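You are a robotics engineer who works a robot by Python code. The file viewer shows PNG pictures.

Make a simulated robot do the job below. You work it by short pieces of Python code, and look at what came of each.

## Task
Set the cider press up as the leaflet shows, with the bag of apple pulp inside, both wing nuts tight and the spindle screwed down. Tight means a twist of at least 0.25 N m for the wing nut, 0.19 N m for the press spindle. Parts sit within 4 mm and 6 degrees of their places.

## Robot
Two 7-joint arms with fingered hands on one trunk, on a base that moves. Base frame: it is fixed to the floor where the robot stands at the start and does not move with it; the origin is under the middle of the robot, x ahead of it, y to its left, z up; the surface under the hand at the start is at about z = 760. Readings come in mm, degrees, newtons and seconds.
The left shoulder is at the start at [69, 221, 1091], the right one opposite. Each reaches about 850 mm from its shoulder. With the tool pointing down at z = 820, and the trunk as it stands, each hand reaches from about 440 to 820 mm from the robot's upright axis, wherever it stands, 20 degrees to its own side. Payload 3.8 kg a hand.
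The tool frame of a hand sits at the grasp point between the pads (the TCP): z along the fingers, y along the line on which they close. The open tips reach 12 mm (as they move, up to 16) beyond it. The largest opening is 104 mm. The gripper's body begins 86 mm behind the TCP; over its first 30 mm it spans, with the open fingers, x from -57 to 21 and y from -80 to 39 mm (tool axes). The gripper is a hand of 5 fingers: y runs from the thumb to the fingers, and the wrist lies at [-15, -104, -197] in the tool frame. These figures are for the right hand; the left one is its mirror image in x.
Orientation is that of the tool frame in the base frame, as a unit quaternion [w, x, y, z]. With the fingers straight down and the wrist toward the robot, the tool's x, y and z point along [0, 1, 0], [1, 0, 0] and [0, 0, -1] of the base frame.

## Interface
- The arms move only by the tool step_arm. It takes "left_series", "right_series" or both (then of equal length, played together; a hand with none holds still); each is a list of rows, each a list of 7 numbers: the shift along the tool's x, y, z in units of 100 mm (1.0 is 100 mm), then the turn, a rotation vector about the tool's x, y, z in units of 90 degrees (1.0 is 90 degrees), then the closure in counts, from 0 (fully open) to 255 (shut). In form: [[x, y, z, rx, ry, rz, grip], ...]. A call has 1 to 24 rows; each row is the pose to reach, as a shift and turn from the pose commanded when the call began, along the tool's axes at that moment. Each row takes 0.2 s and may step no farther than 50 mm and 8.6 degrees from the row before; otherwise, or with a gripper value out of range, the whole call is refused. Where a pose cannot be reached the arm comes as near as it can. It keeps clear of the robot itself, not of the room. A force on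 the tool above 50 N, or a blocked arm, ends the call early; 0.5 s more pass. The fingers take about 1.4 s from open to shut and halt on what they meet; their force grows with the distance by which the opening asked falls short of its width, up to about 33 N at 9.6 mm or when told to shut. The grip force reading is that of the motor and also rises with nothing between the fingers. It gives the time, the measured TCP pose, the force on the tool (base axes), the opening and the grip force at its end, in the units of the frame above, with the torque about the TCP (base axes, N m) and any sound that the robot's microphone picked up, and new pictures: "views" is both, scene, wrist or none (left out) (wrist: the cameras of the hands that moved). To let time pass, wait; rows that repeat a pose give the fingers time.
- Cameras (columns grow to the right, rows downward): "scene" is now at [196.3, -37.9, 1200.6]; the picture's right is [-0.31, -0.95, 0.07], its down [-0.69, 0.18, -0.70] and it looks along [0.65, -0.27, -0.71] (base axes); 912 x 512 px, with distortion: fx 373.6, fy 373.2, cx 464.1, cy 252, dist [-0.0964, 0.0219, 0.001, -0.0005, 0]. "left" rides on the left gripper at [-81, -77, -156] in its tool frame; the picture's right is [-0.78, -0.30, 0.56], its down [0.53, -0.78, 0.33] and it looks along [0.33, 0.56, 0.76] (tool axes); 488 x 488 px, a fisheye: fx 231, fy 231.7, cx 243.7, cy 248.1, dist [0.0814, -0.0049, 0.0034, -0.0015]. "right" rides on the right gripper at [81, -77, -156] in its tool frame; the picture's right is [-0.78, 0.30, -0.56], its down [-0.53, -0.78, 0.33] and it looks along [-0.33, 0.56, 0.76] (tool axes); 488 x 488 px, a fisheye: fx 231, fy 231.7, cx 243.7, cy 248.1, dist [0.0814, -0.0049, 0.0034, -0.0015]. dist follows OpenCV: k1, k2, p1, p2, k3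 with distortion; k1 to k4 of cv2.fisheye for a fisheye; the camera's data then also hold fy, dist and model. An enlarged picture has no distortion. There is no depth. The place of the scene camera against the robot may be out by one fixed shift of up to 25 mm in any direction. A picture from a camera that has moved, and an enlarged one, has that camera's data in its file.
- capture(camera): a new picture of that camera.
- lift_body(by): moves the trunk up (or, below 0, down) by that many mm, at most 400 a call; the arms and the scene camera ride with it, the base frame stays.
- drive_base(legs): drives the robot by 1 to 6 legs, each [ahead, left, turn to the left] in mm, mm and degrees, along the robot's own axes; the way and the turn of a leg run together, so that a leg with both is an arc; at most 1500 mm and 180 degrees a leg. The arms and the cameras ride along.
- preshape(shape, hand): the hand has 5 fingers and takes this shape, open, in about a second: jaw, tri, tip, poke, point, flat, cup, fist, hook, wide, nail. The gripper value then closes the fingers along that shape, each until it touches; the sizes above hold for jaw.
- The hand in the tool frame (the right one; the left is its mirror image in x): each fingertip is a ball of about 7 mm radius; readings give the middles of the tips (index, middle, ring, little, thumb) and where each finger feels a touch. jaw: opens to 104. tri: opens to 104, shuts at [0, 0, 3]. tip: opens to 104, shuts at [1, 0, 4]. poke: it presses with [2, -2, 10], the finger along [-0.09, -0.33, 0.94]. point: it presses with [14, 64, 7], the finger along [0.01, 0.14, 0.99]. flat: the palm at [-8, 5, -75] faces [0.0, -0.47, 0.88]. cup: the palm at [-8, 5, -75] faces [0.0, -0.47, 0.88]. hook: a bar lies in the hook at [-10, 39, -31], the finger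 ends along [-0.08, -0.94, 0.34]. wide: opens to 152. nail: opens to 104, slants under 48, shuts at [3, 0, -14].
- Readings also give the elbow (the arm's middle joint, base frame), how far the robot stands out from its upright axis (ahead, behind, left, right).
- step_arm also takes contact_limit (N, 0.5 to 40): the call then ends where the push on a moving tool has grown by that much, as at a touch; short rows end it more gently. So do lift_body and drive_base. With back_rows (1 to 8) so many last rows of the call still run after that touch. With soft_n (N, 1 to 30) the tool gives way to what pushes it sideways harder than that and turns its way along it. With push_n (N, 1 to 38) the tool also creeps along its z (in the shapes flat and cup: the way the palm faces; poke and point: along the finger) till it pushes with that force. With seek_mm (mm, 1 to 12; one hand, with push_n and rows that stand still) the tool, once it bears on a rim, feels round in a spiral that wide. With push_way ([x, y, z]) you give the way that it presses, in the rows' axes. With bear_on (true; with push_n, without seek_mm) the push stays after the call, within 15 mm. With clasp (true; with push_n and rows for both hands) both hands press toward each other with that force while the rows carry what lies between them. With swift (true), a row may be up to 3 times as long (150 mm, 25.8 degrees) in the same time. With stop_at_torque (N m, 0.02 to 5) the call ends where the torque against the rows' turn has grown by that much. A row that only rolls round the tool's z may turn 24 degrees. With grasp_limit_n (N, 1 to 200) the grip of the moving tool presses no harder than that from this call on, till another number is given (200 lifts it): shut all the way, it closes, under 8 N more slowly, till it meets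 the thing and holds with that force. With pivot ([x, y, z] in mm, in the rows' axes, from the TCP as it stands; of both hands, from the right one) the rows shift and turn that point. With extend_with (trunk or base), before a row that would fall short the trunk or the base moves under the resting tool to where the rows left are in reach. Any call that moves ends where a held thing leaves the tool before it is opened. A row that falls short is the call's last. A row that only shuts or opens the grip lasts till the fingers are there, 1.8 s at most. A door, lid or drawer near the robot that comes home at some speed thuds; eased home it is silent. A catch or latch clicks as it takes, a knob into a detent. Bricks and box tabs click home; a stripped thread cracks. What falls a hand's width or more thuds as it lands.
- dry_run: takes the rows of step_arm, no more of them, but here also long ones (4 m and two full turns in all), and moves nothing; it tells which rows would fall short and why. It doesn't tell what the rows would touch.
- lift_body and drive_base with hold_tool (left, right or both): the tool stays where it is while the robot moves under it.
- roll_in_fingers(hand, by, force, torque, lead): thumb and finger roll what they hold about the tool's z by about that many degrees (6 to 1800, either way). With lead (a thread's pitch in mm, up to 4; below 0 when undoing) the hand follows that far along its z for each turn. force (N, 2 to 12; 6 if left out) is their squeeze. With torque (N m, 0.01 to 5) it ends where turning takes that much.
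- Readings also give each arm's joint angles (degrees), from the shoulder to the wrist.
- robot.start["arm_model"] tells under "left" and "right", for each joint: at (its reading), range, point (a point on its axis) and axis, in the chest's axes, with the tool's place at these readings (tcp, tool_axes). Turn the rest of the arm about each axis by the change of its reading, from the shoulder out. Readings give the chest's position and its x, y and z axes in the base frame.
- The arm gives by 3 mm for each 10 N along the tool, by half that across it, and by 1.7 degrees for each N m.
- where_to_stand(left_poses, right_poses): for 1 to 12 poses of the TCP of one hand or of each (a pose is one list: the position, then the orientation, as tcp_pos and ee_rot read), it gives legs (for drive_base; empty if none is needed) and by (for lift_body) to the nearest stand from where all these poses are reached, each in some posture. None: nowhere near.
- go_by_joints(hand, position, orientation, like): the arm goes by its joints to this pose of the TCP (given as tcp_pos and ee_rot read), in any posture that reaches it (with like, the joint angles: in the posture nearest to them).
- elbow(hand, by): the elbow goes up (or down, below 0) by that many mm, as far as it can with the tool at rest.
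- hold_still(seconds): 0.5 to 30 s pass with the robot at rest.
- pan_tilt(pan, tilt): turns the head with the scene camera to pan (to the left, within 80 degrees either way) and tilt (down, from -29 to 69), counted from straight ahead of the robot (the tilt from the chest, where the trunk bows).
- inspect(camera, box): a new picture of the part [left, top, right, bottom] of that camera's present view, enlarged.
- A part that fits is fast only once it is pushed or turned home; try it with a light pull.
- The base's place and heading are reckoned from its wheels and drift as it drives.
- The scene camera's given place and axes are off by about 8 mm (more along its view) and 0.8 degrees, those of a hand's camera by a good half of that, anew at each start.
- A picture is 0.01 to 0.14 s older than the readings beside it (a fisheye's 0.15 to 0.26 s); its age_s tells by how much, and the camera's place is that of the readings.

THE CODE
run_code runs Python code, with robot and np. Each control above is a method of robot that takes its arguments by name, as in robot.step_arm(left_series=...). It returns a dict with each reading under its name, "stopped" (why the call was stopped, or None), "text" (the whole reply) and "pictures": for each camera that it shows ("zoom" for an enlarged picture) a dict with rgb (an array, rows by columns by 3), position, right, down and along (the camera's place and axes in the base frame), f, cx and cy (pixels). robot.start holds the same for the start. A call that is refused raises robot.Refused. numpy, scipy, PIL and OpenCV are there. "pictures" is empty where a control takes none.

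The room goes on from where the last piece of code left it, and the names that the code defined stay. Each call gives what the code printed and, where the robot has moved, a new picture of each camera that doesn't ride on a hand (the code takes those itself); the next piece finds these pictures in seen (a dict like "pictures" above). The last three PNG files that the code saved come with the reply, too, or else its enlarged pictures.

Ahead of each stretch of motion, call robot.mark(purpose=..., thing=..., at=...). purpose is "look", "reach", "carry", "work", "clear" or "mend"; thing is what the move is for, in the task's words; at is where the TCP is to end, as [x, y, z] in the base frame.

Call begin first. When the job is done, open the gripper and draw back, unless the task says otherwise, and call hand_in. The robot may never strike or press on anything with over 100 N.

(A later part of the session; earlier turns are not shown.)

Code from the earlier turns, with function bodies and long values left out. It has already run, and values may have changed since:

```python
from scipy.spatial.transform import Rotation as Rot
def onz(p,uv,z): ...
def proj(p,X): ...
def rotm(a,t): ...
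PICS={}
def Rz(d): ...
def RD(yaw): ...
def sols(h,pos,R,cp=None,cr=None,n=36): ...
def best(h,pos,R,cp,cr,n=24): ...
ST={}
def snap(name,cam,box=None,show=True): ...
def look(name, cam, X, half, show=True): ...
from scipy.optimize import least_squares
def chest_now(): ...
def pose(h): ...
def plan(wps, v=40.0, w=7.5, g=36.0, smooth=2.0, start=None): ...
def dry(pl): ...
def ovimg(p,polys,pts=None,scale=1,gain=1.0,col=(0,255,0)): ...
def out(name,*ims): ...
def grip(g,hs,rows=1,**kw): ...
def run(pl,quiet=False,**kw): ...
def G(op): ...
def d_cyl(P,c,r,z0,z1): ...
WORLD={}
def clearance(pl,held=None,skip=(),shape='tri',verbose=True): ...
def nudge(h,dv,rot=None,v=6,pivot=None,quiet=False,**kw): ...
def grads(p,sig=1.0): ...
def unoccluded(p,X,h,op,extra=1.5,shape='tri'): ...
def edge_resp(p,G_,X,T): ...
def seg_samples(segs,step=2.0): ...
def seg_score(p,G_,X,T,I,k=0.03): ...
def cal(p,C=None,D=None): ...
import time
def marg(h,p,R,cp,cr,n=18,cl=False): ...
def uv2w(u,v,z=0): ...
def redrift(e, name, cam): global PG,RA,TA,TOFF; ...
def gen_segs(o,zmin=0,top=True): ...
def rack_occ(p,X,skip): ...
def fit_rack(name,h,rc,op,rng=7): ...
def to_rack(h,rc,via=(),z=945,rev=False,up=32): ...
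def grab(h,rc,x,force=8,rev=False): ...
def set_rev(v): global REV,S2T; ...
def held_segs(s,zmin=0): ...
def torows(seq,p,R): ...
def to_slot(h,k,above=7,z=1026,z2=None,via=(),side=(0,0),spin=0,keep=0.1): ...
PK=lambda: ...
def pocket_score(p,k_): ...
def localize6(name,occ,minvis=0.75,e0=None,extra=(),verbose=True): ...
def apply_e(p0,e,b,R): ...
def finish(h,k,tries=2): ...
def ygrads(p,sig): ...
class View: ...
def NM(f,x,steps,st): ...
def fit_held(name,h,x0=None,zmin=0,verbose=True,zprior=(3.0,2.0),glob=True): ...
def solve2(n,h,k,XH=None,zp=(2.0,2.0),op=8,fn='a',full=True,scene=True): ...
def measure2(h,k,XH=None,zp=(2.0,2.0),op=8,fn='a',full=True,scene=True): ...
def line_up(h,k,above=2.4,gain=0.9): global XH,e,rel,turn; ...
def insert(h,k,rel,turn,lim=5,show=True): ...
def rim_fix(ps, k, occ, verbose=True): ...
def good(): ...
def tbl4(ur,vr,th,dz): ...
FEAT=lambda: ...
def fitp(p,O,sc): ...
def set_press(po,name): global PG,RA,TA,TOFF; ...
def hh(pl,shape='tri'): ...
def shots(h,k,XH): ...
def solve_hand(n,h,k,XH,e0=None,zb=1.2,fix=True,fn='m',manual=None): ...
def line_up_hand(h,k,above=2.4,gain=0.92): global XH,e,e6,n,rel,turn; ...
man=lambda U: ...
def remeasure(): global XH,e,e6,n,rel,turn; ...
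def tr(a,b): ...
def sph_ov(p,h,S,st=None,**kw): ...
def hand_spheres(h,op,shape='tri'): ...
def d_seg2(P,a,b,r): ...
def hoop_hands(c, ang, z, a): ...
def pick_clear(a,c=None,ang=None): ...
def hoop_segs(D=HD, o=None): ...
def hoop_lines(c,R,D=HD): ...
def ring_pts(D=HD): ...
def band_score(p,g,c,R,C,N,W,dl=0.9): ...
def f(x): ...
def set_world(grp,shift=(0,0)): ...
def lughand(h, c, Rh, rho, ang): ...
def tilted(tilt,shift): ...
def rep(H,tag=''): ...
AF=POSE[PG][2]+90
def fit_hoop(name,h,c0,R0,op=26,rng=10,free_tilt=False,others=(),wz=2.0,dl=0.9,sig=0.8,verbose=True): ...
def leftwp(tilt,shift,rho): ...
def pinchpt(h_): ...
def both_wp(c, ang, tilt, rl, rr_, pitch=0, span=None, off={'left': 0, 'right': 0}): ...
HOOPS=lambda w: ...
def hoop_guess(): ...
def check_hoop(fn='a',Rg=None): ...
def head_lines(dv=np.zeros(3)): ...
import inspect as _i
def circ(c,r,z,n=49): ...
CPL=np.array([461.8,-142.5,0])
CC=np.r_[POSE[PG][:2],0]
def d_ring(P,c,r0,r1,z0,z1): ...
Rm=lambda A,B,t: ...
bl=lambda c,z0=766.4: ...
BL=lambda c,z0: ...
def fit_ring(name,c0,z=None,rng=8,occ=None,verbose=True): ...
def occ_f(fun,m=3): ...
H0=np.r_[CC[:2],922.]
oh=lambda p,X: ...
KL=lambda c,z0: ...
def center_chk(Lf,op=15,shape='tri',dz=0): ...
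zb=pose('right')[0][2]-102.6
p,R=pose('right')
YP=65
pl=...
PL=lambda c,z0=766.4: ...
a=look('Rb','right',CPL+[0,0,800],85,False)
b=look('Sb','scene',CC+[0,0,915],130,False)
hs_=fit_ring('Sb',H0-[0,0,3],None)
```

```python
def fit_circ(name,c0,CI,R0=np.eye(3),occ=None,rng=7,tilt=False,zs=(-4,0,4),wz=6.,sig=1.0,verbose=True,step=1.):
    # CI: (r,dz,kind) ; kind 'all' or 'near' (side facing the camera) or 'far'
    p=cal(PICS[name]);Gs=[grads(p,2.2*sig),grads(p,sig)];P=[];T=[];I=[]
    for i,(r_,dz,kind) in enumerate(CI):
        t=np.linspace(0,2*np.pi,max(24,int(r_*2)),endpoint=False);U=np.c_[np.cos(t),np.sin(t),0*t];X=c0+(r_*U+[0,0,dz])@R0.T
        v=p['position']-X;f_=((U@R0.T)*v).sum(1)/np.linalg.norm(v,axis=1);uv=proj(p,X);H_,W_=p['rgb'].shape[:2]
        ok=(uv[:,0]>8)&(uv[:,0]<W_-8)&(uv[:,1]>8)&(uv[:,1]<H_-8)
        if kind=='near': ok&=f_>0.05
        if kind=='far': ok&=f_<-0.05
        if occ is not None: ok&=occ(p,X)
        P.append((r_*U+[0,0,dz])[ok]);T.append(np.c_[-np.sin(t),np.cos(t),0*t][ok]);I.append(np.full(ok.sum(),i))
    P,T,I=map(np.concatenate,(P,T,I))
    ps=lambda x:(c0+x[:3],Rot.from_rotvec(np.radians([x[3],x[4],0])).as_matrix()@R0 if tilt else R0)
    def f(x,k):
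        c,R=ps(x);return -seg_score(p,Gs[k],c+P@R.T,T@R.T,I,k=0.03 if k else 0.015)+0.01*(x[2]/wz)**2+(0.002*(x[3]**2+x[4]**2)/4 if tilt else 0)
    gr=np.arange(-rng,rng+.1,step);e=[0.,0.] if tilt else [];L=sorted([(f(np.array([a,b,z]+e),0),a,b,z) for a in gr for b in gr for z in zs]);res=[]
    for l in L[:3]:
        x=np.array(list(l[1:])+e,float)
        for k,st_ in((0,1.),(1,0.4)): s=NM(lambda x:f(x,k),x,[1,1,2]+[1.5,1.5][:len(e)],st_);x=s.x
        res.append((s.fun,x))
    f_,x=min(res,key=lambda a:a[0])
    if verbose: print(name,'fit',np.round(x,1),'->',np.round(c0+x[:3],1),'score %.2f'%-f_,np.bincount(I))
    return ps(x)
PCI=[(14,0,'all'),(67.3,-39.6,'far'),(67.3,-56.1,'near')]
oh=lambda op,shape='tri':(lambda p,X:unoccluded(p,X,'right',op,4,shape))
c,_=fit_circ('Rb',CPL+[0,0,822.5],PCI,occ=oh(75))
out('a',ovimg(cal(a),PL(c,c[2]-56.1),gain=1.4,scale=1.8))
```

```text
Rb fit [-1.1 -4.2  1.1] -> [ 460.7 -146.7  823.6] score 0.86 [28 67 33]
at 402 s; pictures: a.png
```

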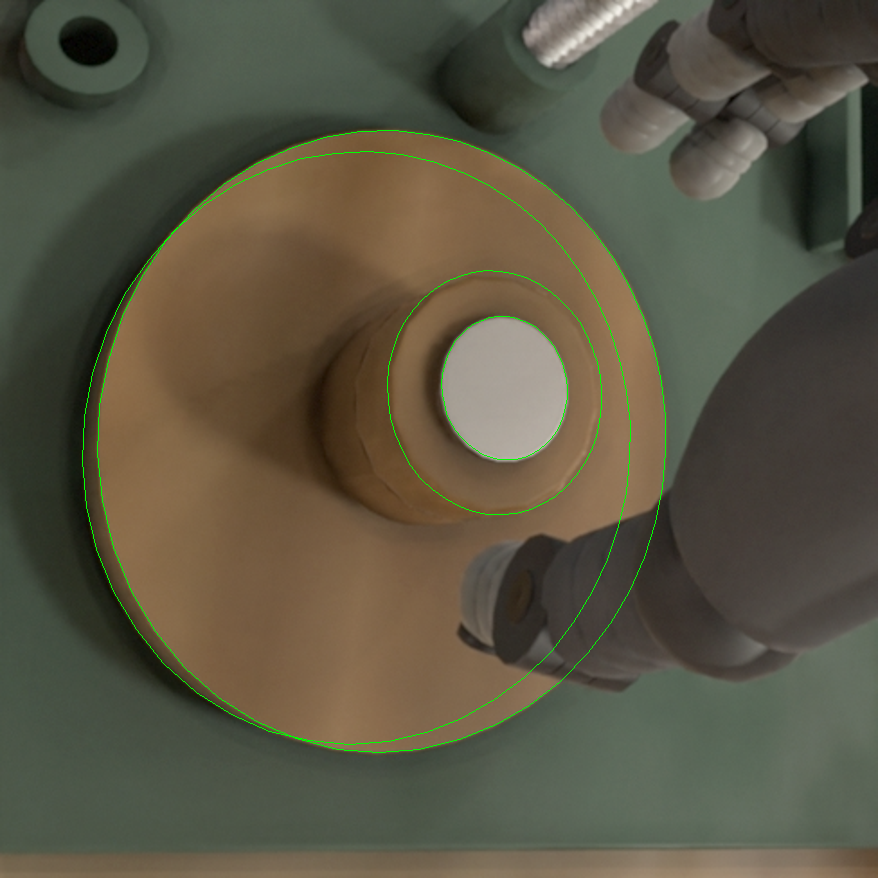

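```python
K=np.r_[c[:2],c[2]-10.]
robot.mark(purpose='reach',thing='pressing plate',at=list(K))
r=run(plan([{'right':(K+[0,0,25],RD(YP),G(70)),'v':20},{'right':(K,RD(YP),G(62)),'v':14}]))
time.sleep(0.3);a=look('Rb','right',K-[0,0,15],85,False);c1,_=fit_circ('Rb',c,PCI,occ=oh(62),rng=4);print('in tool',(c1-pose('right')[0])@pose('right')[1])
e=(c1-pose('right')[0])[:2]
if np.linalg.norm(e)<3:
    r=grip(255,['right'],grasp_limit_n=14);print(ST['right_fingertips'])
    robot.mark(purpose='carry',thing='pressing plate',at=list(CC+[0,0,990]))
    r=nudge('right',[0,0,30],v=14)
    time.sleep(0.3);p,R=pose('right');a=look('Rb','right',p-[0,0,15],85,False);c2,R2=fit_circ('Rb',p+[0,0,10],PCI,occ=oh(46),rng=4,tilt=True);print('in tool',(c2-p)@R,R2[:,2]@R)
    b=look('Sb','scene',p-[0,0,20],135,False)
    PLR=lambda c,R:[c+l@R.T for l in PL(np.zeros(3),-56.1)]
    out('a',ovimg(cal(a),PLR(c2,R2),gain=1.4,scale=1.4),ovimg(cal(b),PLR(c2,R2),gain=1.4,scale=1.2))
```

```text
t=403.5 stopped=None
 right: [ 460.  -147.3  813.7] yaw 65.0 z[ 0.    0.01 -1.  ] F[0.1, -0.5, -0.1] T[0.03, 0.01, 0.01] open 62.7 gf 0.1 q[ 77  50 -96 115  64 -40   7] elb[ 295 -537 1098]
Rb fit [-0.2 -0.7  1.1] -> [ 460.5 -147.4  824.7] score 0.85 [28 46 34]
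in tool [ -0.52   0.19 -10.99]
t=405.2 stopped=None
 right: [ 460.  -147.2  813.6] yaw 65.0 z[ 0.    0.01 -1.  ] F[1.1, -0.5, -0.4] T[0.06, -0.03, -0.01] open 40.2 gf 14.5 q[ 77  50 -96 115  64 -39   7] elb[ 295 -538 1098]
 {'left_mean force': [-0.14, -0.08, 0.18], 'right_mean force': [0.3, 0.1, -0.07], 'right_touch': [[8.0, 22.6, 3.6], [-6.6, 21.1, 3.5], None, None, [-0.1, -23.9, 3.2]]}
[[8.5, 27.5, 3.8], [-9.4, 25.1, 4.8], [-24.7, -6.7, -60.1], [-36.3, -6.6, -65.8], [0.2, -29.5, 2.8]]
t=406.4 stopped=None
 right: [ 460.1 -146.8  843.6] yaw 65.0 z[ 0.    0.01 -1.  ] F[0.7, 0.5, -1.6] T[0.02, 0.0, 0.01] open 39.8 gf 13.6 q[ 81  52 -96 118  68 -42   8] elb[ 295 -540 1111]
 {'right_touch': [[8.0, 22.1, 3.2], [-5.9, 21.4, 4.7], None, None, [0.2, -24.0, 3.2]]}
Rb fit [-1.8 -1.6  2.1  0.2 -0.7] -> [ 458.3 -148.4  855.7] score 0.83 [27 48 34]
in tool [  0.96  -2.14 -12.1 ] [ 0.01 -0.   -1.  ]
at 406 s; pictures: scene, a.png
```

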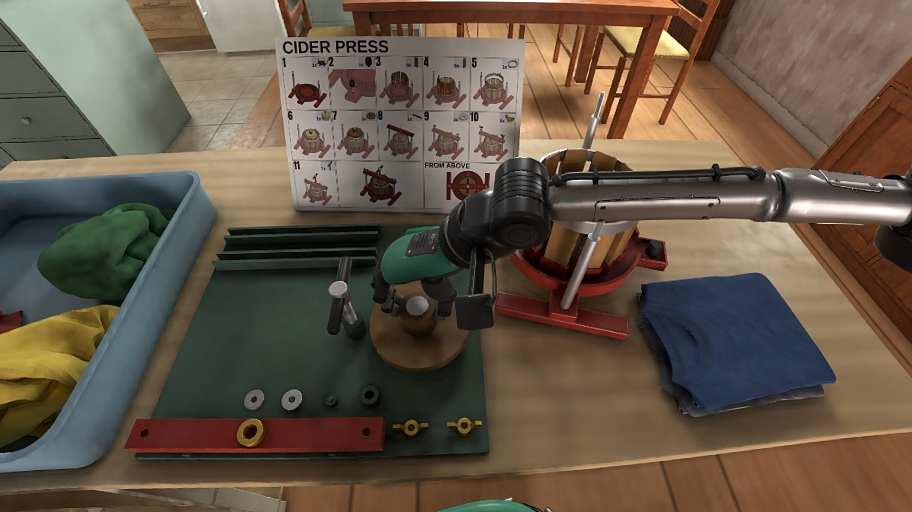

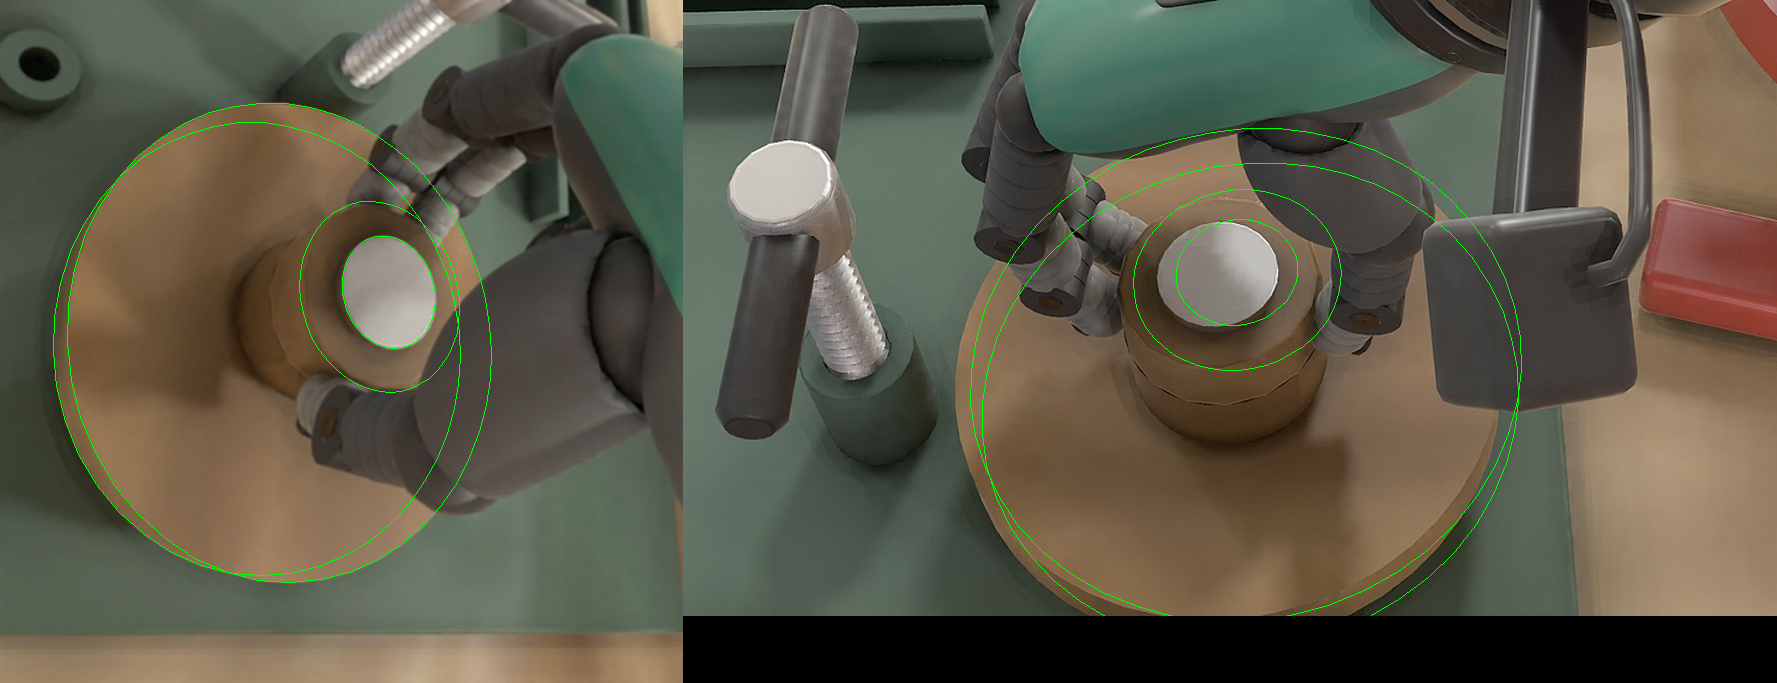

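```python
PT=(c2-p)@R;p,R=pose('right');YB=50
HC=np.array([569.5,-415,0]);T=HC+[0,0,983]-RD(YB)@[PT[0],PT[1],0]
pl=plan([{'right':(p+[15,-10,70],RD(YP),None),'v':35},{'right':(np.array([550,-240,995.]),RD(58),None)},{'right':(T+[-3,50,14],RD(52),None),'v':40},{'right':(T,RD(YB),None),'v':22}],smooth=2)
t_=np.linspace(0,2*np.pi,20,endpoint=False);BS=np.array([(60*np.cos(t),60*np.sin(t),36,9) for t in t_])
WORLD.pop('plate');clearance(pl,held=(42,BS));dry(pl)
r=run(pl)
def plate_chk(op=44):
    time.sleep(0.4);p,R=pose('right');g0=p+R@PT
    a=look('Rb','right',CC+[0,0,935],112,False);b=look('Sb','scene',CC+[0,0,940],135,False);o=[];ims=[]
    op_=occ_f(lambda P:d_cyl(P,g0,68,g0[2]-57,g0[2]-39),1.5);oc=lambda p,X:oh(op)(p,X)&op_(p,X)
    for nm,sc in(('Rb',1.5),('Sb',1.2)):
        h_=fit_ring(nm,H0-[0,0,3],None,occ=oc);c_,R_=fit_circ(nm,g0,PCI,occ=oh(op),rng=6,tilt=(nm=='Rb'));cb_=c_+R_@[0,0,-56];print('  plate bottom - hoop',np.round(cb_-h_,1));o.append(cb_-h_)
        ims.append(ovimg(cal(PICS[nm]),PLR(c_,R_)+hoop_lines(h_,Rz(AF))[:2],gain=1.4,scale=sc))
    out('a',*ims);return o
o=plate_chk()
```

```text
clear: r-placed 13@14[35 49 36] | r-spindle 19@1[19 57 36] | r-postL 41@10[ 49 -35  36] | r-postR 60@14[-57  19  36] | r-beam 63@1[60  0 36]
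14 rows; every row is in reach
right fingertips at the last pose, as now bent (base frame): [[582.0, -388.0, 979.0], [594.0, -399.0, 979.0], [588.0, -433.0, 1048.0], [598.0, -441.0, 1054.0], [554.0, -436.0, 980.0]]
t=410.2 stopped=None
 right: [ 573.1 -414.3  984.1] yaw 50.1 z[-0.  0. -1.] F[0.5, 0.4, -1.8] T[0.01, 0.03, -0.05] open 39.4 gf 13.7 q[ 90  75 -80  97 106 -61 -31] elb[ 208 -609 1164]
 {'right_touch': [[9.6, 21.2, 3.7], [-6.2, 20.9, 3.9], None, None, [0.4, -23.4, 3.7]]}
Rb ring [-3.3  1.5  1.5] score 0.70 60
Rb fit [-2.4  2.1 -2.1 -0.5 -0.2] -> [ 568.7 -413.2  994.1] score 0.83 [24 49 33]
  plate bottom - hoop [ 0.4 -0.7 17.6]
Sb ring [0.7 1.4 0.4] score 0.51 73
Sb fit [ 2.4  1.7 -5. ] -> [ 573.4 -413.7  991.2] score 0.67 [28 49 58]
  plate bottom - hoop [ 1.  -0.5 15.8]
at 410 s; pictures: scene, a.png
```

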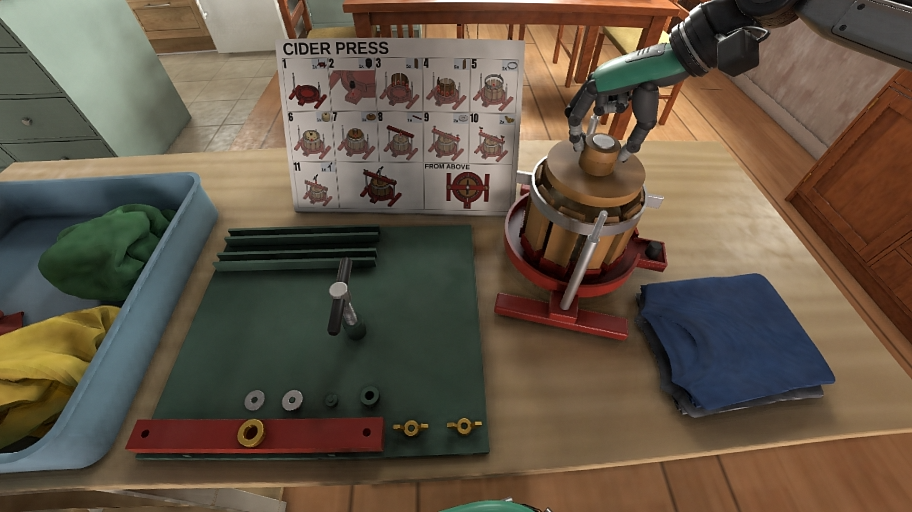

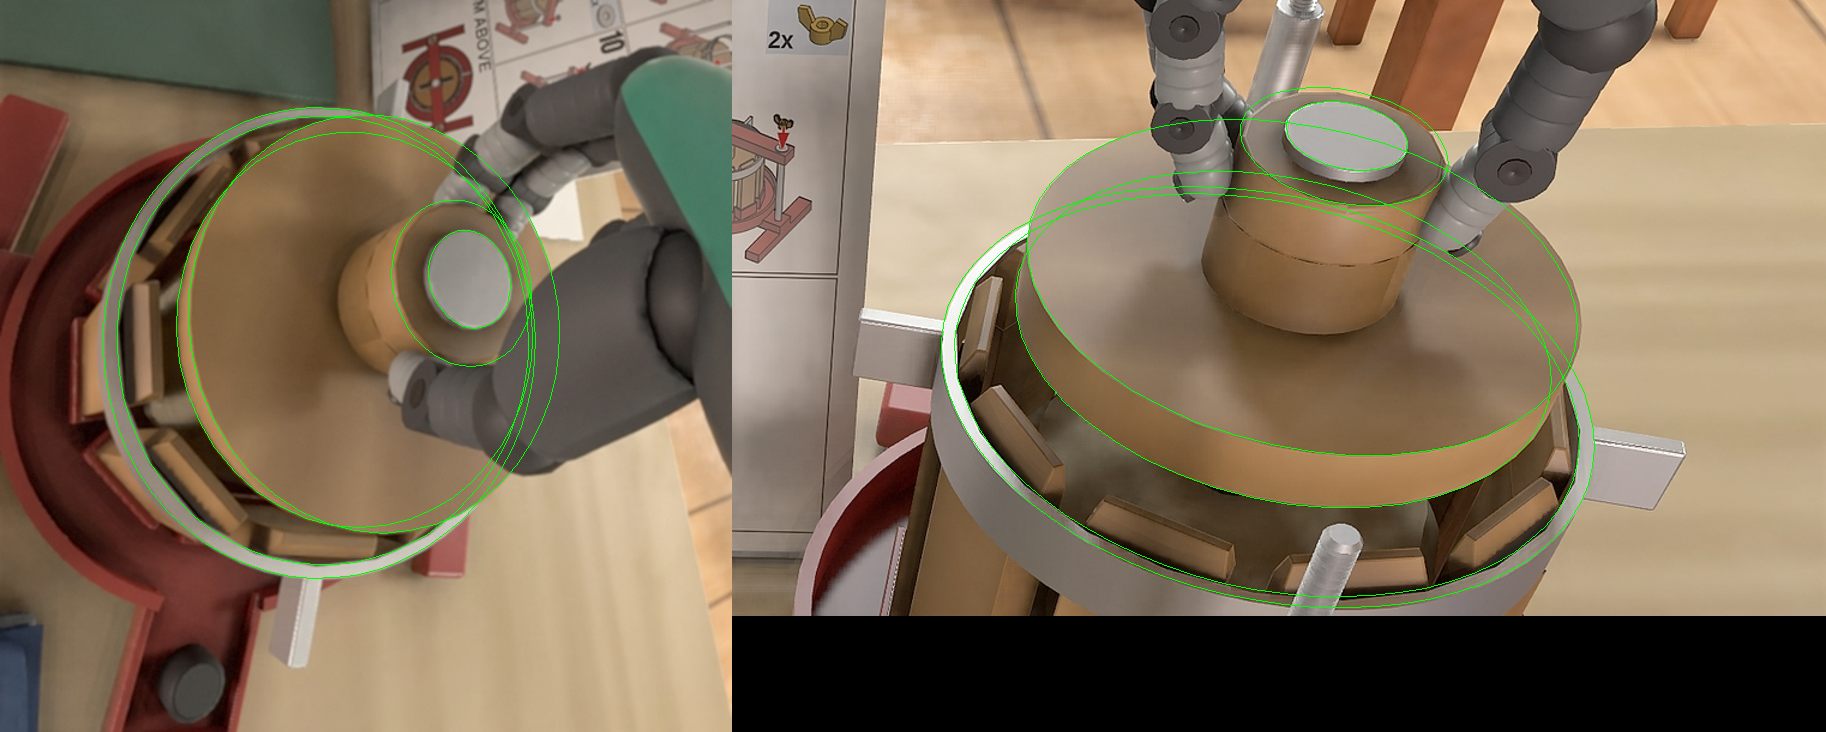

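```python
p,R=pose('right')
robot.mark(purpose='carry',thing='pressing plate',at=list(p-[0,0,57]))
r=run(plan([{'right':(p+[-0.7,0.6,-8],RD(YB),None)},{'right':(p+[-0.7,0.6,-68],RD(YB),None)}],v=5,smooth=1),contact_limit=3.5)
o=plate_chk()
```

```text
t=413.4 stopped=stopped in row 14 (right hand): the force on the tool changed by as much as was asked; the commanded pose now lies on the row's line, as far along as the tool got
 right: [ 570.8 -413.4  930. ] yaw 50.2 z[ 0.  0. -1.] F[0.9, 0.1, -1.4] T[0.0, -0.03, 0.03] open 38.7 gf 14.0 q[ 84  75 -82  97 105 -53 -33] elb[ 203 -608 1152]
 {'right_touch': [[8.2, 21.9, 4.1], [-6.5, 21.3, 4.3], None, None, [0.6, -24.8, 3.1]]}
Rb ring [-2.1 -1.2  0.3] score 0.69 78
Rb fit [-4.4 -0.4  2.5  1.   2.5] -> [ 564.3 -414.8  944.6] score 0.75 [23 49 34]
  plate bottom - hoop [ -7.7   1.9 -30.7]
Sb ring [0.1 1.6 0.8] score 0.54 89
Sb fit [-1.1  5.  -0.2] -> [ 567.5 -409.4  941.8] score 0.62 [28 48 25]
  plate bottom - hoop [ -4.3   3.5 -34. ]
at 413 s; pictures: scene, a.png
```

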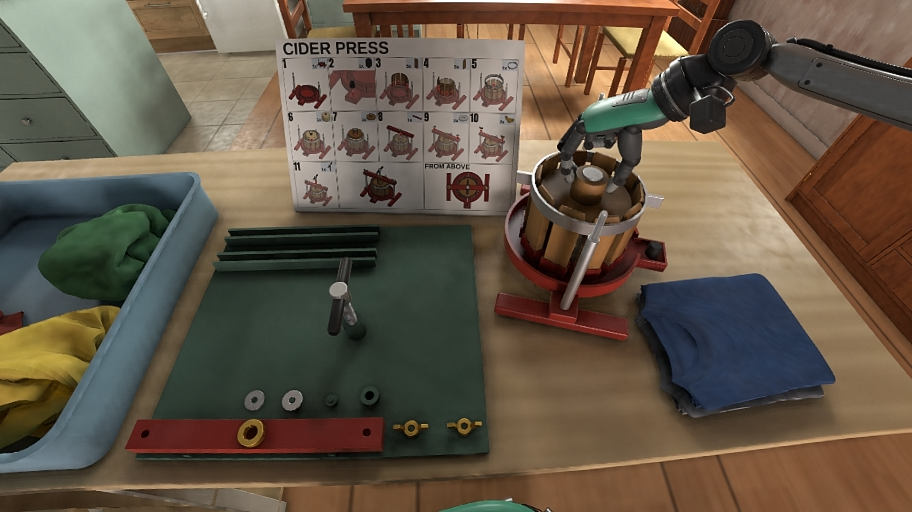

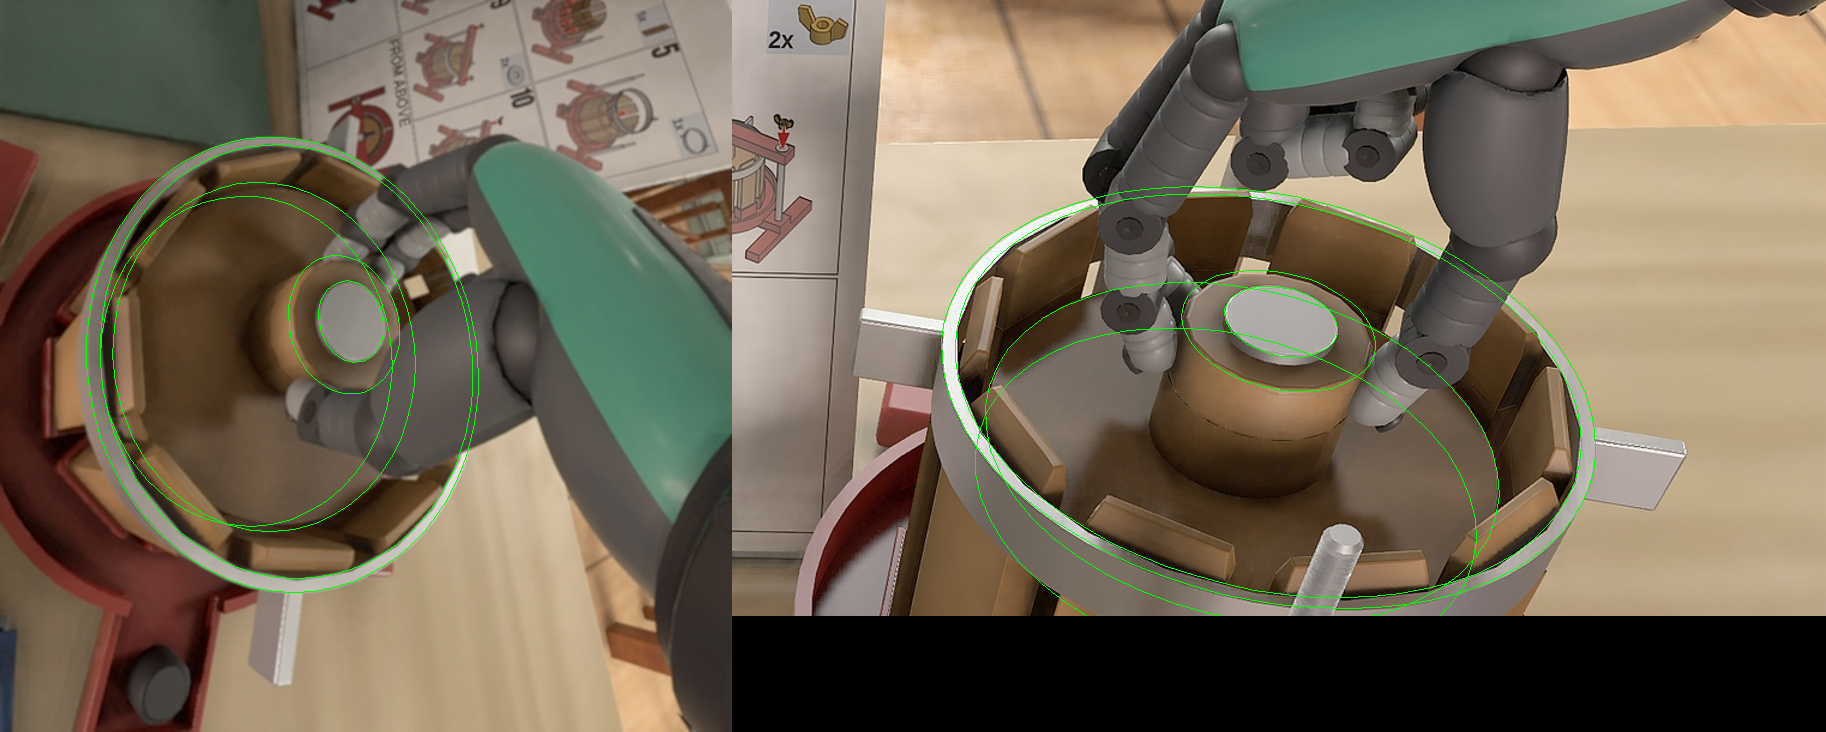

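```python
def rel_tri(obs):
    # obs: list of (picture name, pixel, reference point as found in that picture) -> point relative to the reference
    A=np.zeros((3,3));b_=np.zeros(3);L=[]
    for nm,uv,ref in obs:
        p=cal(PICS[nm]);d=onz(p,uv,0)-p['position'];d/=np.linalg.norm(d);o=p['position']-ref;M=np.eye(3)-np.outer(d,d);A+=M;b_+=M@o;L.append((M,o))
    x=np.linalg.solve(A,b_);return x,[float(np.linalg.norm(M@(x-o))) for M,o in L]
hr=H0+[-2.1,-1.2,-2.7];hs_=H0+[0.1,1.6,-2.2]
uR=proj(cal(PICS['Rb']),np.array([564.3,-414.8,944.6]))[0];uS=proj(cal(PICS['Sb']),np.array([567.5,-409.4,941.8]))[0]
print(rel_tri([('Rb',uR,hr),('Sb',uS,hs_)]))
p,R=pose('right');print(p+R@PT-hr)
for z in(17,19,21): print(onz(cal(PICS['Rb']),uR,hr[2]+z)-hr,onz(cal(PICS['Sb']),uS,hs_[2]+z)-hs_)
```

```text
(array([-0.88,  1.16, 19.16]), [0.14511325946533474, 0.14511325946533105])
[-0.92  1.29 22.79]
[ 0.89  1.31 17.  ] [ 1.33 -0.6  17.  ]
[-0.59  1.22 19.  ] [-0.91  1.05 19.  ]
[-2.08  1.13 21.  ] [-3.15  2.7  21.  ]
at 413 s; pictures: none, as the robot has not moved
```

```python
b=look('beam','scene',uv2w(345,130,790),190,False)
out('a',ovimg(cal(b),[],gain=1.4,scale=1.8))
c_=look('nuts','scene',uv2w(347,-90,775),70,False);d_=look('wash','scene',uv2w(375,128,780),70,False)
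out('b',ovimg(cal(c_),[],gain=1.4),ovimg(cal(d_),[],gain=1.4))
e_=look('lf8','scene',uv2w(770,-100,925),130,False);out('c',ovimg(e_,[],gain=1.3,scale=1.6))
```

```text
at 413 s; pictures: a.png, b.png, c.png
```

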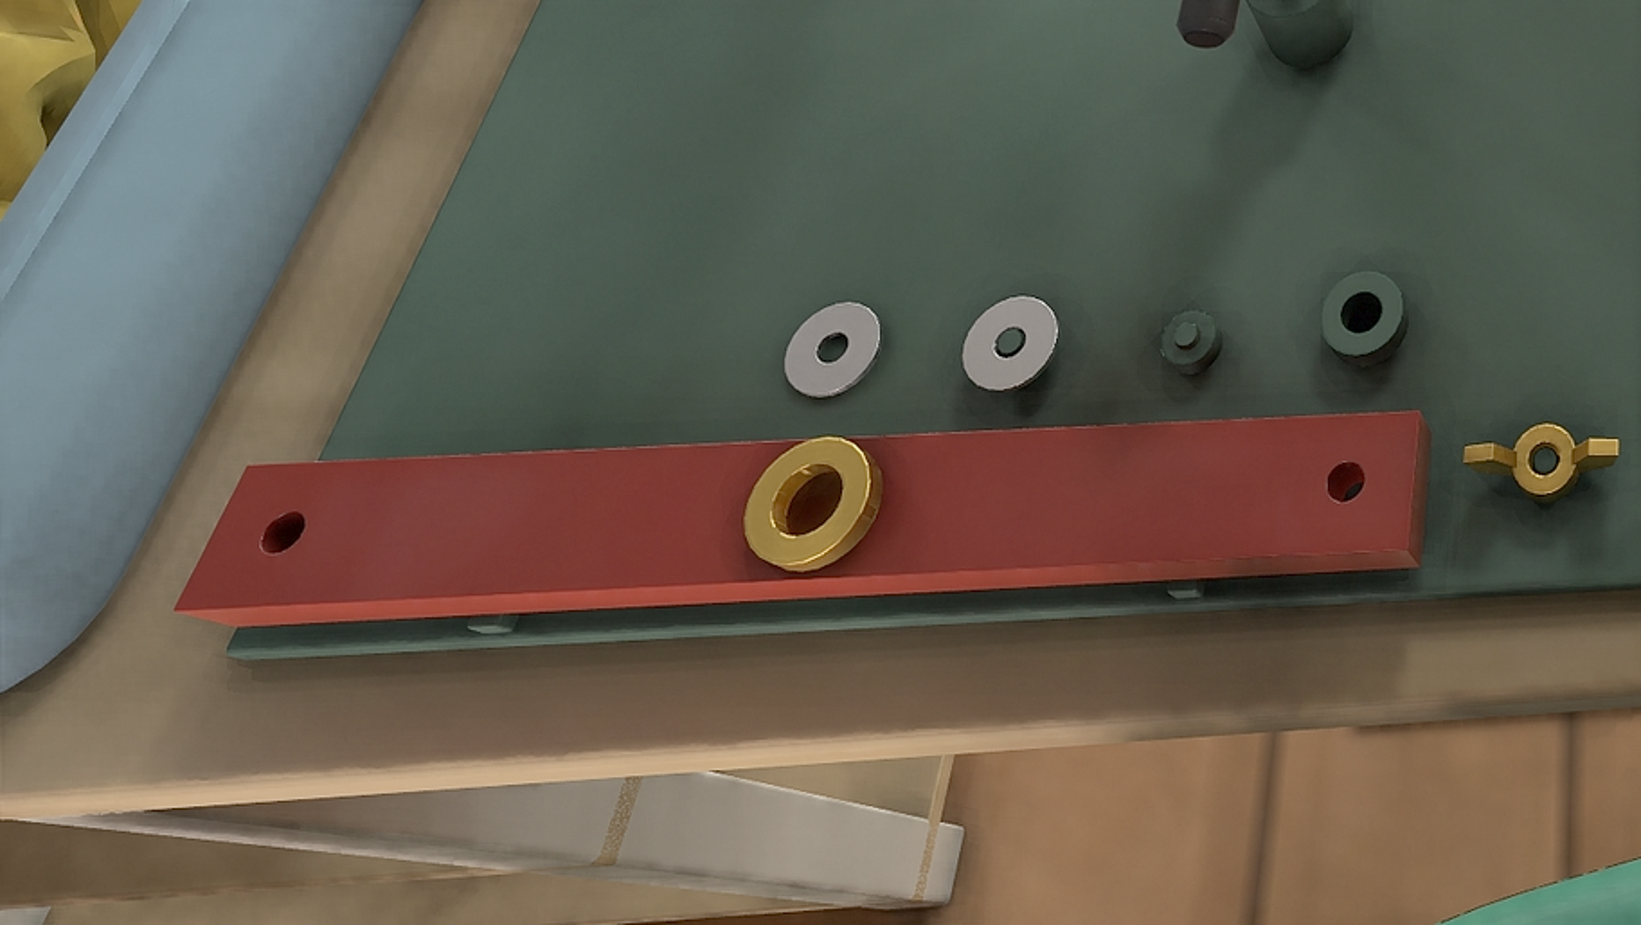

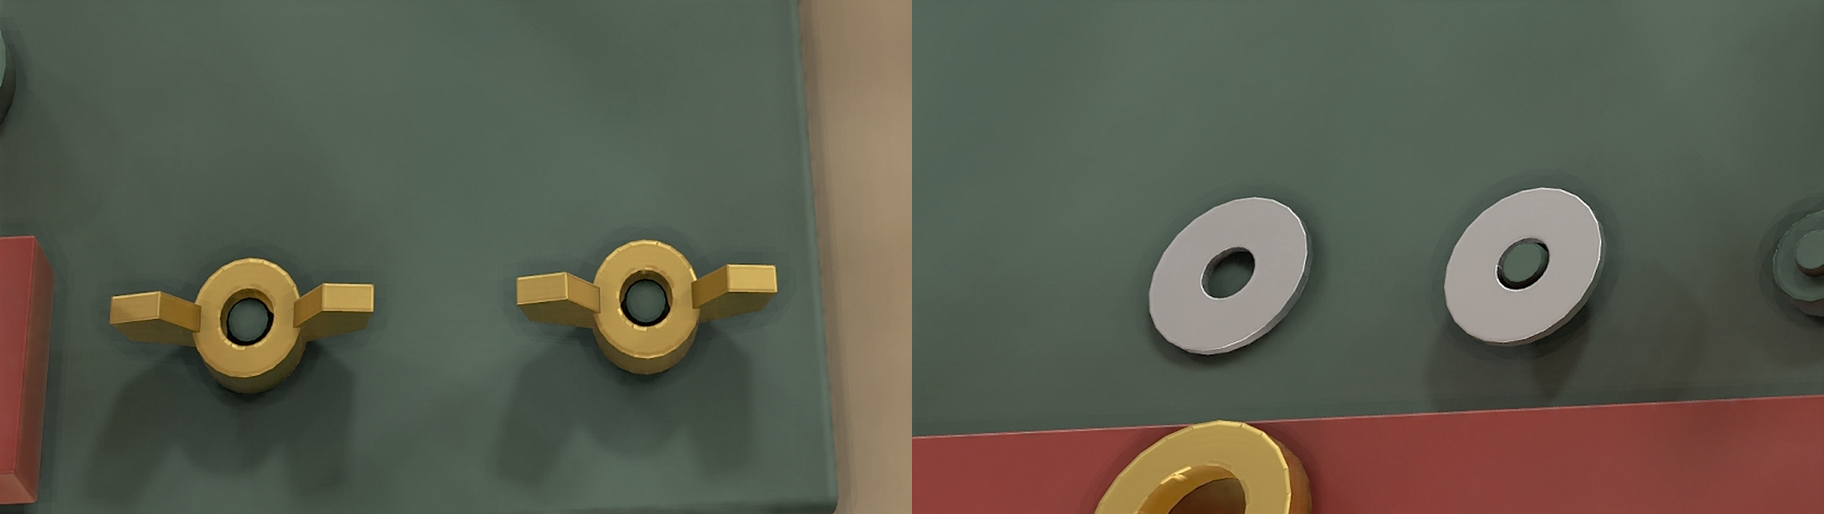

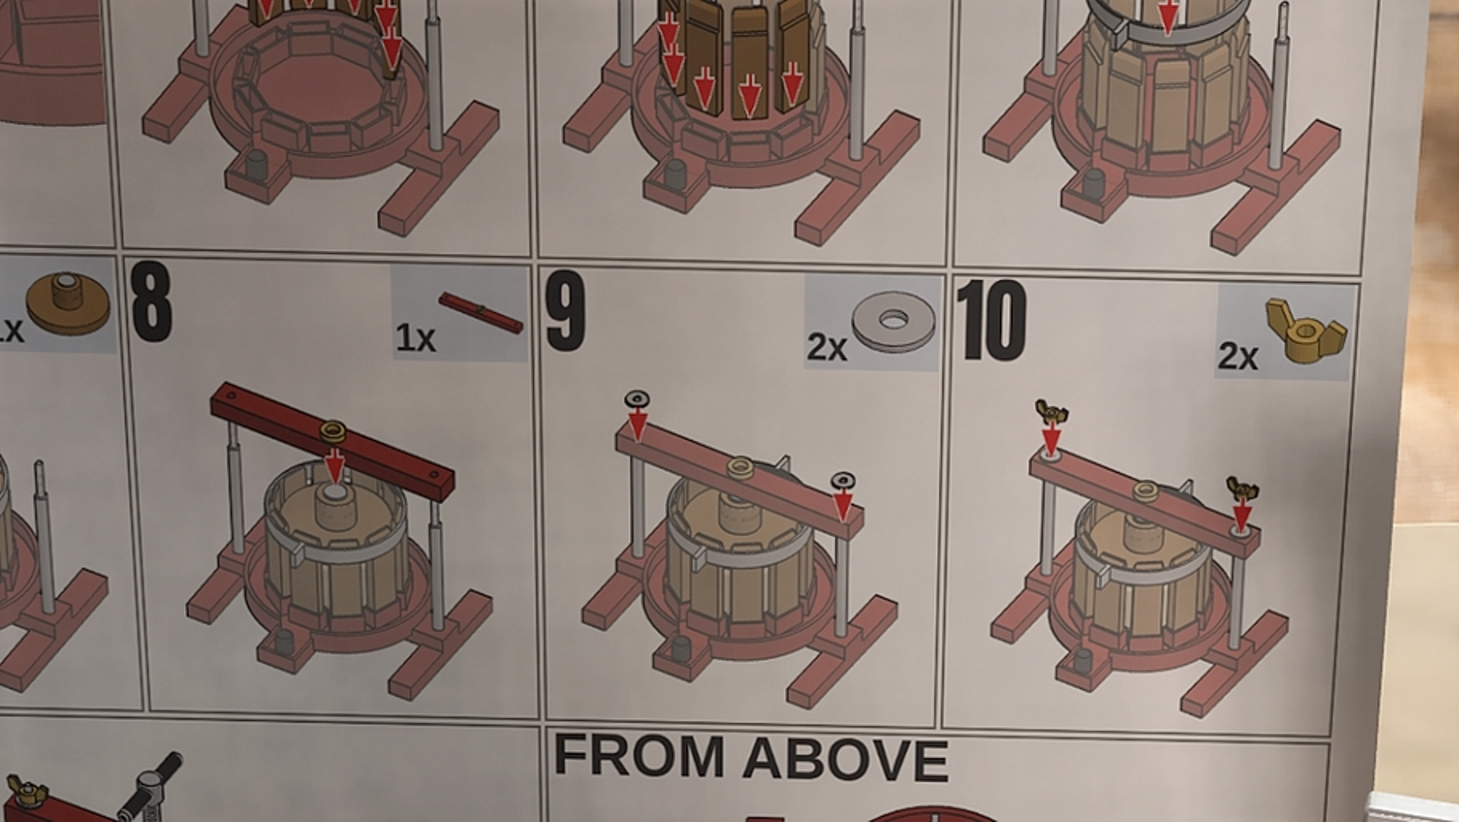

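```python
pb=cal(PICS['beam'])
OB={'TL':(247,465),'TR':(1420,411),'BR':(1410,549),'BL':(175,609),'BRb':(1418,568),'BLb':(228,627),'hL':(283,532),'hR':(1346,482),'nut':(809,503)}
def bpts(L,W,T_,N):  # beam axes: x along, origin at the middle of the top face
    return {'TL':(L/2,-W/2,0),'TR':(-L/2,-W/2,0),'BR':(-L/2,W/2,0),'BL':(L/2,W/2,0),'BRb':(-L/2,W/2,-T_),'BLb':(L/2,W/2,-T_),'hL':(135.9,0,0),'hR':(-135.9,0,0),'nut':(0,0,N)}
def f(x):
    d=bpts(*x[4:]);return (proj(pb,x[:3]+np.array([d[k] for k in OB])@Rz(x[3]).T)-(np.array(list(OB.values()))+.5)/1.8+.5).ravel()
s=least_squares(f,np.r_[uv2w(337,130,797),80,304,38,22,6]);print(s.x,np.round(s.fun,1));BM=s.x
print('hole px widths',[np.linalg.norm(onz(pb,np.array(a_)/1.8,BM[2])-onz(pb,np.array(b_)/1.8,BM[2])) for a_,b_ in(((1328,483),(1365,481)),((261,540),(305,525)))])
cp,cr=chest_now();print(cp)
for dz in(0,60,120):
  print('trunk',dz)
  for yaw in(-10,170):
    print(yaw,[round(marg('right',np.r_[BM[:2],z],RD(yaw),cp+[0,0,dz],cr)) for z in(790,860,950)],[round(best('right',np.r_[BM[:2],z],RD(yaw),cp+[0,0,dz],cr)) for z in(790,860,950)])
  print('press',[round(marg('right',np.r_[CC[:2],z],RD(64.25),cp+[0,0,dz],cr)) for z in(960,1010)])
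r=robot.where_to_stand(right_poses=[list(np.r_[BM[:2],790])+list(np.roll(Rot.from_matrix(RD(-10)).as_quat(),1)),list(np.r_[CC[:2],1010])+list(np.roll(Rot.from_matrix(RD(64.25)).as_quat(),1))]);print(r['text'])
```

```text
[357.2   72.34 795.94  80.56 307.53  33.91  19.29   6.93] [ 0.4  0.1  0.   0.5 -1.2  0.8 -1.2  1.1  0.8 -1.   0.4 -1.1  0.1  0.4  0.1  0.3  0.6 -1.1]
hole px widths [np.float64(9.716242717906386), np.float64(9.838697028619398)]
[  45.3 -117.4 1176. ]
trunk 0
-10 [10, 10, 8] [10, 10, 9]
170 [9, 11, 13] [9, 12, 13]
press [46, 44]
trunk 60
-10 [13, 10, 8] [13, 10, 8]
170 [4, 9, 12] [4, 9, 12]
press [48, 47]
trunk 120
-10 [12, 13, 10] [12, 13, 10]
170 [-1, 5, 10] [-1, 5, 11]
press [50, 48]
legs: []
by: 0.0
at 413 s; pictures: scene
```

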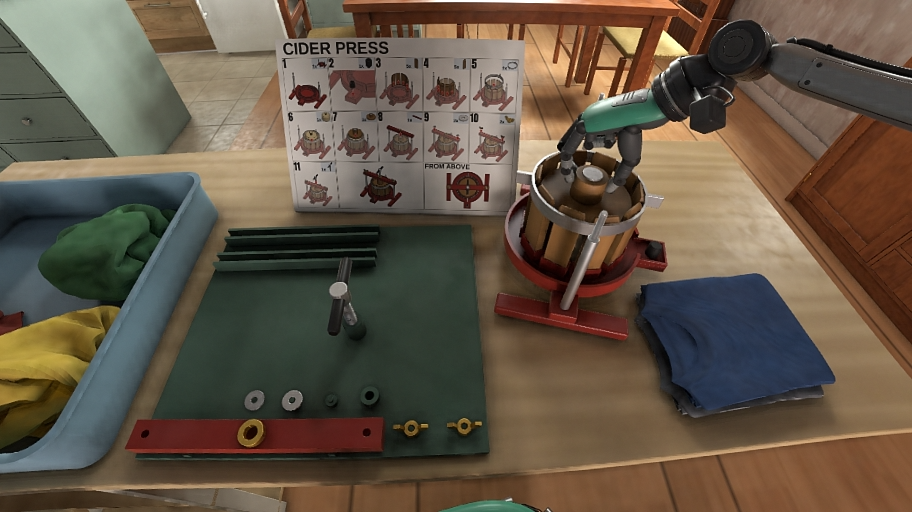

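```python
CBM=np.r_[BM[:2],0]
for yaw in(-9.4,170.6):
  for roll in(0,15,30):
    R_=RD(yaw)@rotm([0,1,0],np.radians(roll if yaw<0 else -roll))
    so=sorted(sols('right',CBM+[0,0,790],R_,cp,cr,36),key=lambda s:-s[2])[:1]
    for q,e,m in so: print(yaw,roll,np.round(R_[:,2],2),round(m),np.round(q),np.round(cp+cr@e))
print([j['range'] for j in robot.start['arm_model']['right']['joints']] if 'joints' in robot.start['arm_model']['right'] else robot.start['arm_model']['right'])
p,R=pose('right')
for yaw in(-9.4,170.6):
    pl=plan([{'right':(p+[0,0,60],RD(YB),G(70))},{'right':(np.array([520,-230,1000.]),RD((YB*2+yaw)/3),G(70))},{'right':(CBM+[0,0,880],RD(yaw),G(70))},{'right':(CBM+[0,0,790],RD(yaw),G(70))}]);dry(pl)
```

```text
-9.4 0 [ 0.  0. -1.] 12 [  64.  -11. -100.   91.   25. -103.  113.] [ 324. -245. 1017.]
-9.4 15 [ 0.04  0.26 -0.97] 21 [  66.   -2. -104.  102.   19.  -94.  126.] [ 337. -288. 1018.]
-9.4 30 [ 0.08  0.49 -0.87] 32 [ 40.   9. -88. 109. -10. -83. 115.] [ 254. -349.  927.]
170.6 0 [ 0.  0. -1.] 9 [  72.  -14.  -92.   54.  105.  -87. -103.] [ 339. -227. 1057.]
170.6 15 [ 0.04  0.26 -0.97] 21 [  69.   -2.  -88.   70.  102.  -76. -107.] [ 348. -288. 1037.]
170.6 30 [ 0.08  0.49 -0.87] 31 [  69.    8.  -92.   81.  108.  -62. -119.] [ 352. -338. 1034.]
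{'at': [60.34, 126.62, -28.81, 134.12, 109.43, -56.35, 25.08], 'range': [[-66.0, 170.0], [-23.0, 147.0], [-147.0, 147.0], [2.0, 144.0], [-164.0, 164.0], [-115.0, 115.0], [-172.0, 172.0]], 'point': [[39.7, -152.0, 0.2], [39.7, -221.0, 0.2], [-5.7, -291.3, 26.1], [-88.9, -463.9, 103.3], [11.8, -449.8, 142.7], [215.5, -371.2, 188.2], [256.9, -371.2, 152.0]], 'axis': [[0.0, -1.0, 0.0001], [-0.4946, -0.0001, -0.8691], [-0.5184, -0.8026, 0.2951], [-0.3729, 0.5227, 0.7666], [0.9133, 0.3525, 0.2039], [0.2783, -0.9059, 0.3192], [0.7535, -0.0001, -0.6574]], 'slides': [False, False, False, False, False, False, False], 'tcp': [358.3, -356.2, 16.7], 'tool_axes': [[0.0003, 1.0, 0.0002], [0.9785, -0.0003, 0.2061], [0.2061, 0.0001, -0.9785]]}
23 rows; every row is in reach
right fingertips at the last pose, as now bent (base frame): [[387.0, 78.0, 784.0], [383.0, 60.0, 784.0], [352.0, 50.0, 854.0], [349.0, 38.0, 860.0], [331.0, 79.0, 785.0]]
26 rows; every row is in reach
right fingertips at the last pose, as now bent (base frame): [[333.0, 69.0, 784.0], [337.0, 86.0, 784.0], [368.0, 97.0, 853.0], [371.0, 109.0, 859.0], [388.0, 67.0, 785.0]]
at 413 s; pictures: scene
```

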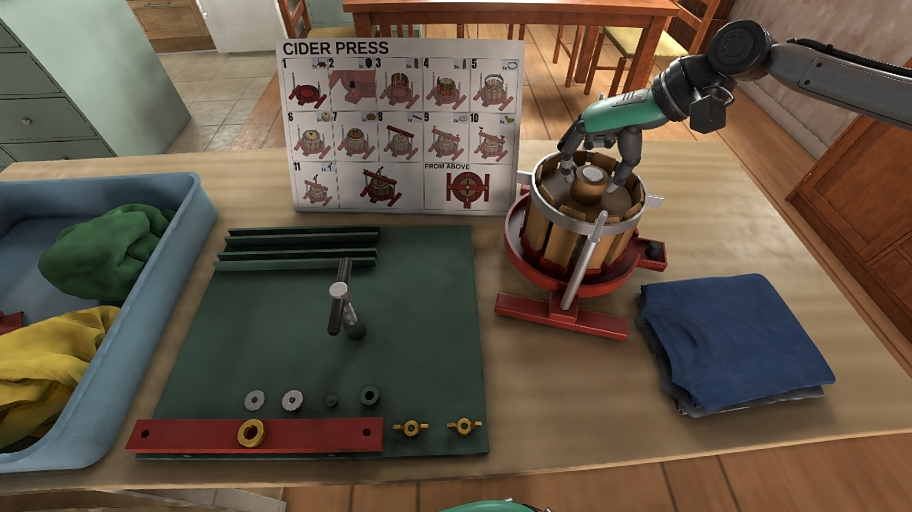

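```python
p,R=pose('right')
r=run(plan([{'right':(p+[0.6,-0.8,-2.5],RD(YB),None)}],v=3,smooth=1))
robot.mark(purpose='clear',thing='pressing plate',at=list(p+[0,0,60]))
r=grip(G(64),['right'])
WORLD['boss']=lambda P:d_cyl(P,CC,24,880,938.5)
p,R=pose('right');YM=BM[3]-90
pl=plan([{'right':(p+[0,0,45],RD(YB),G(64)),'v':25},{'right':(p+[-5,50,75],RD(YB-5),G(64))},{'right':(np.array([500,-180,985.]),RD(28),G(64))},{'right':(np.array([390,30,915.]),RD(YM+6),G(62))},{'right':(CBM+[0,0,840],RD(YM),G(60)),'v':35}])
clearance(pl);dry(pl)
robot.mark(purpose='reach',thing='beam',at=list(CBM+[0,0,840]))
r=run(pl)
BL_,BW,BT,BN=307.5,34,20,7
def beam_segs():
    L,W=BL_/2,BW/2;S={}
    for s in(1,-1):
        for k,(x0,x1) in enumerate(((-L,-80),(-80,0),(0,80),(80,L))):
            S[f't{s}{k}']=np.array([(x0,s*W,0),(x1,s*W,0)]);S[f'b{s}{k}']=np.array([(x0,s*W,-BT),(x1,s*W,-BT)])
        S[f'te{s}']=np.array([(s*L,-W,0),(s*L,W,0)]);S[f'be{s}']=np.array([(s*L,-W,-BT),(s*L,W,-BT)])
        S[f'h{s}']=circ([s*135.9,0],4.9,0,25)
    S['nut']=circ([0,0],15.5,BN,33)
    return S
BSG=beam_segs();BML=lambda c,R:[c+l@R.T for l in BSG.values()]
time.sleep(0.4)
a=snap('Rb','right',None,False);b=look('Sb','scene',CC+[0,0,930],170,False)
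out('a',ovimg(cal(a),BML(BM[:3],Rz(BM[3])),gain=1.4,scale=2),ovimg(cal(b),[],gain=1.4,scale=1))
```

```text
t=414.0 stopped=None
 right: [ 570.6 -413.2  929.6] yaw 49.5 z[-0.  0. -1.] F[-0.9, 0.3, 1.2] T[0.02, -0.03, -0.01] open 38.7 gf 14.1 q[ 83  75 -82  97 105 -54 -33] elb[ 203 -608 1152]
 {'right_touch': [[7.8, 22.0, 3.6], [-7.1, 20.6, 3.4], None, None, [1.2, -23.8, 3.1]]}
t=416.0 stopped=None
 right: [ 570.7 -413.1  929.6] yaw 49.6 z[-0. -0. -1.] F[-0.5, -0.6, -0.9] T[0.02, -0.01, 0.02] open 65.1 gf 0.1 q[ 84  75 -82  97 105 -54 -33] elb[ 205 -607 1153]
 {'left_mean force': [0.08, 0.18, 0.04], 'right_mean force': [0.14, 0.16, -0.11]}
clear: r-boss 7@2[  1 -39   3] | r-placed 19@1[  9  46 -13] | r-beam 35@19[  1 -37   3] | r-spindle 48@15[-9 38  3] | r-postL 54@6[  1 -44 -17]
19 rows; every row is in reach
right fingertips at the last pose, as now bent (base frame): [[398.0, 72.0, 832.0], [395.0, 57.0, 832.0], [347.0, 48.0, 892.0], [344.0, 36.0, 898.0], [318.0, 77.0, 833.0]]
t=420.4 stopped=None
 right: [359.   70.5 837.5] yaw -9.4 z[ 0. -0. -1.] F[0.1, 0.4, -0.5] T[-0.01, -0.02, 0.04] open 60.5 gf 0.0 q[  68  -11  -96   96   28 -109  112] elb[ 334 -243 1033]
at 420 s; pictures: scene, a.png
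```

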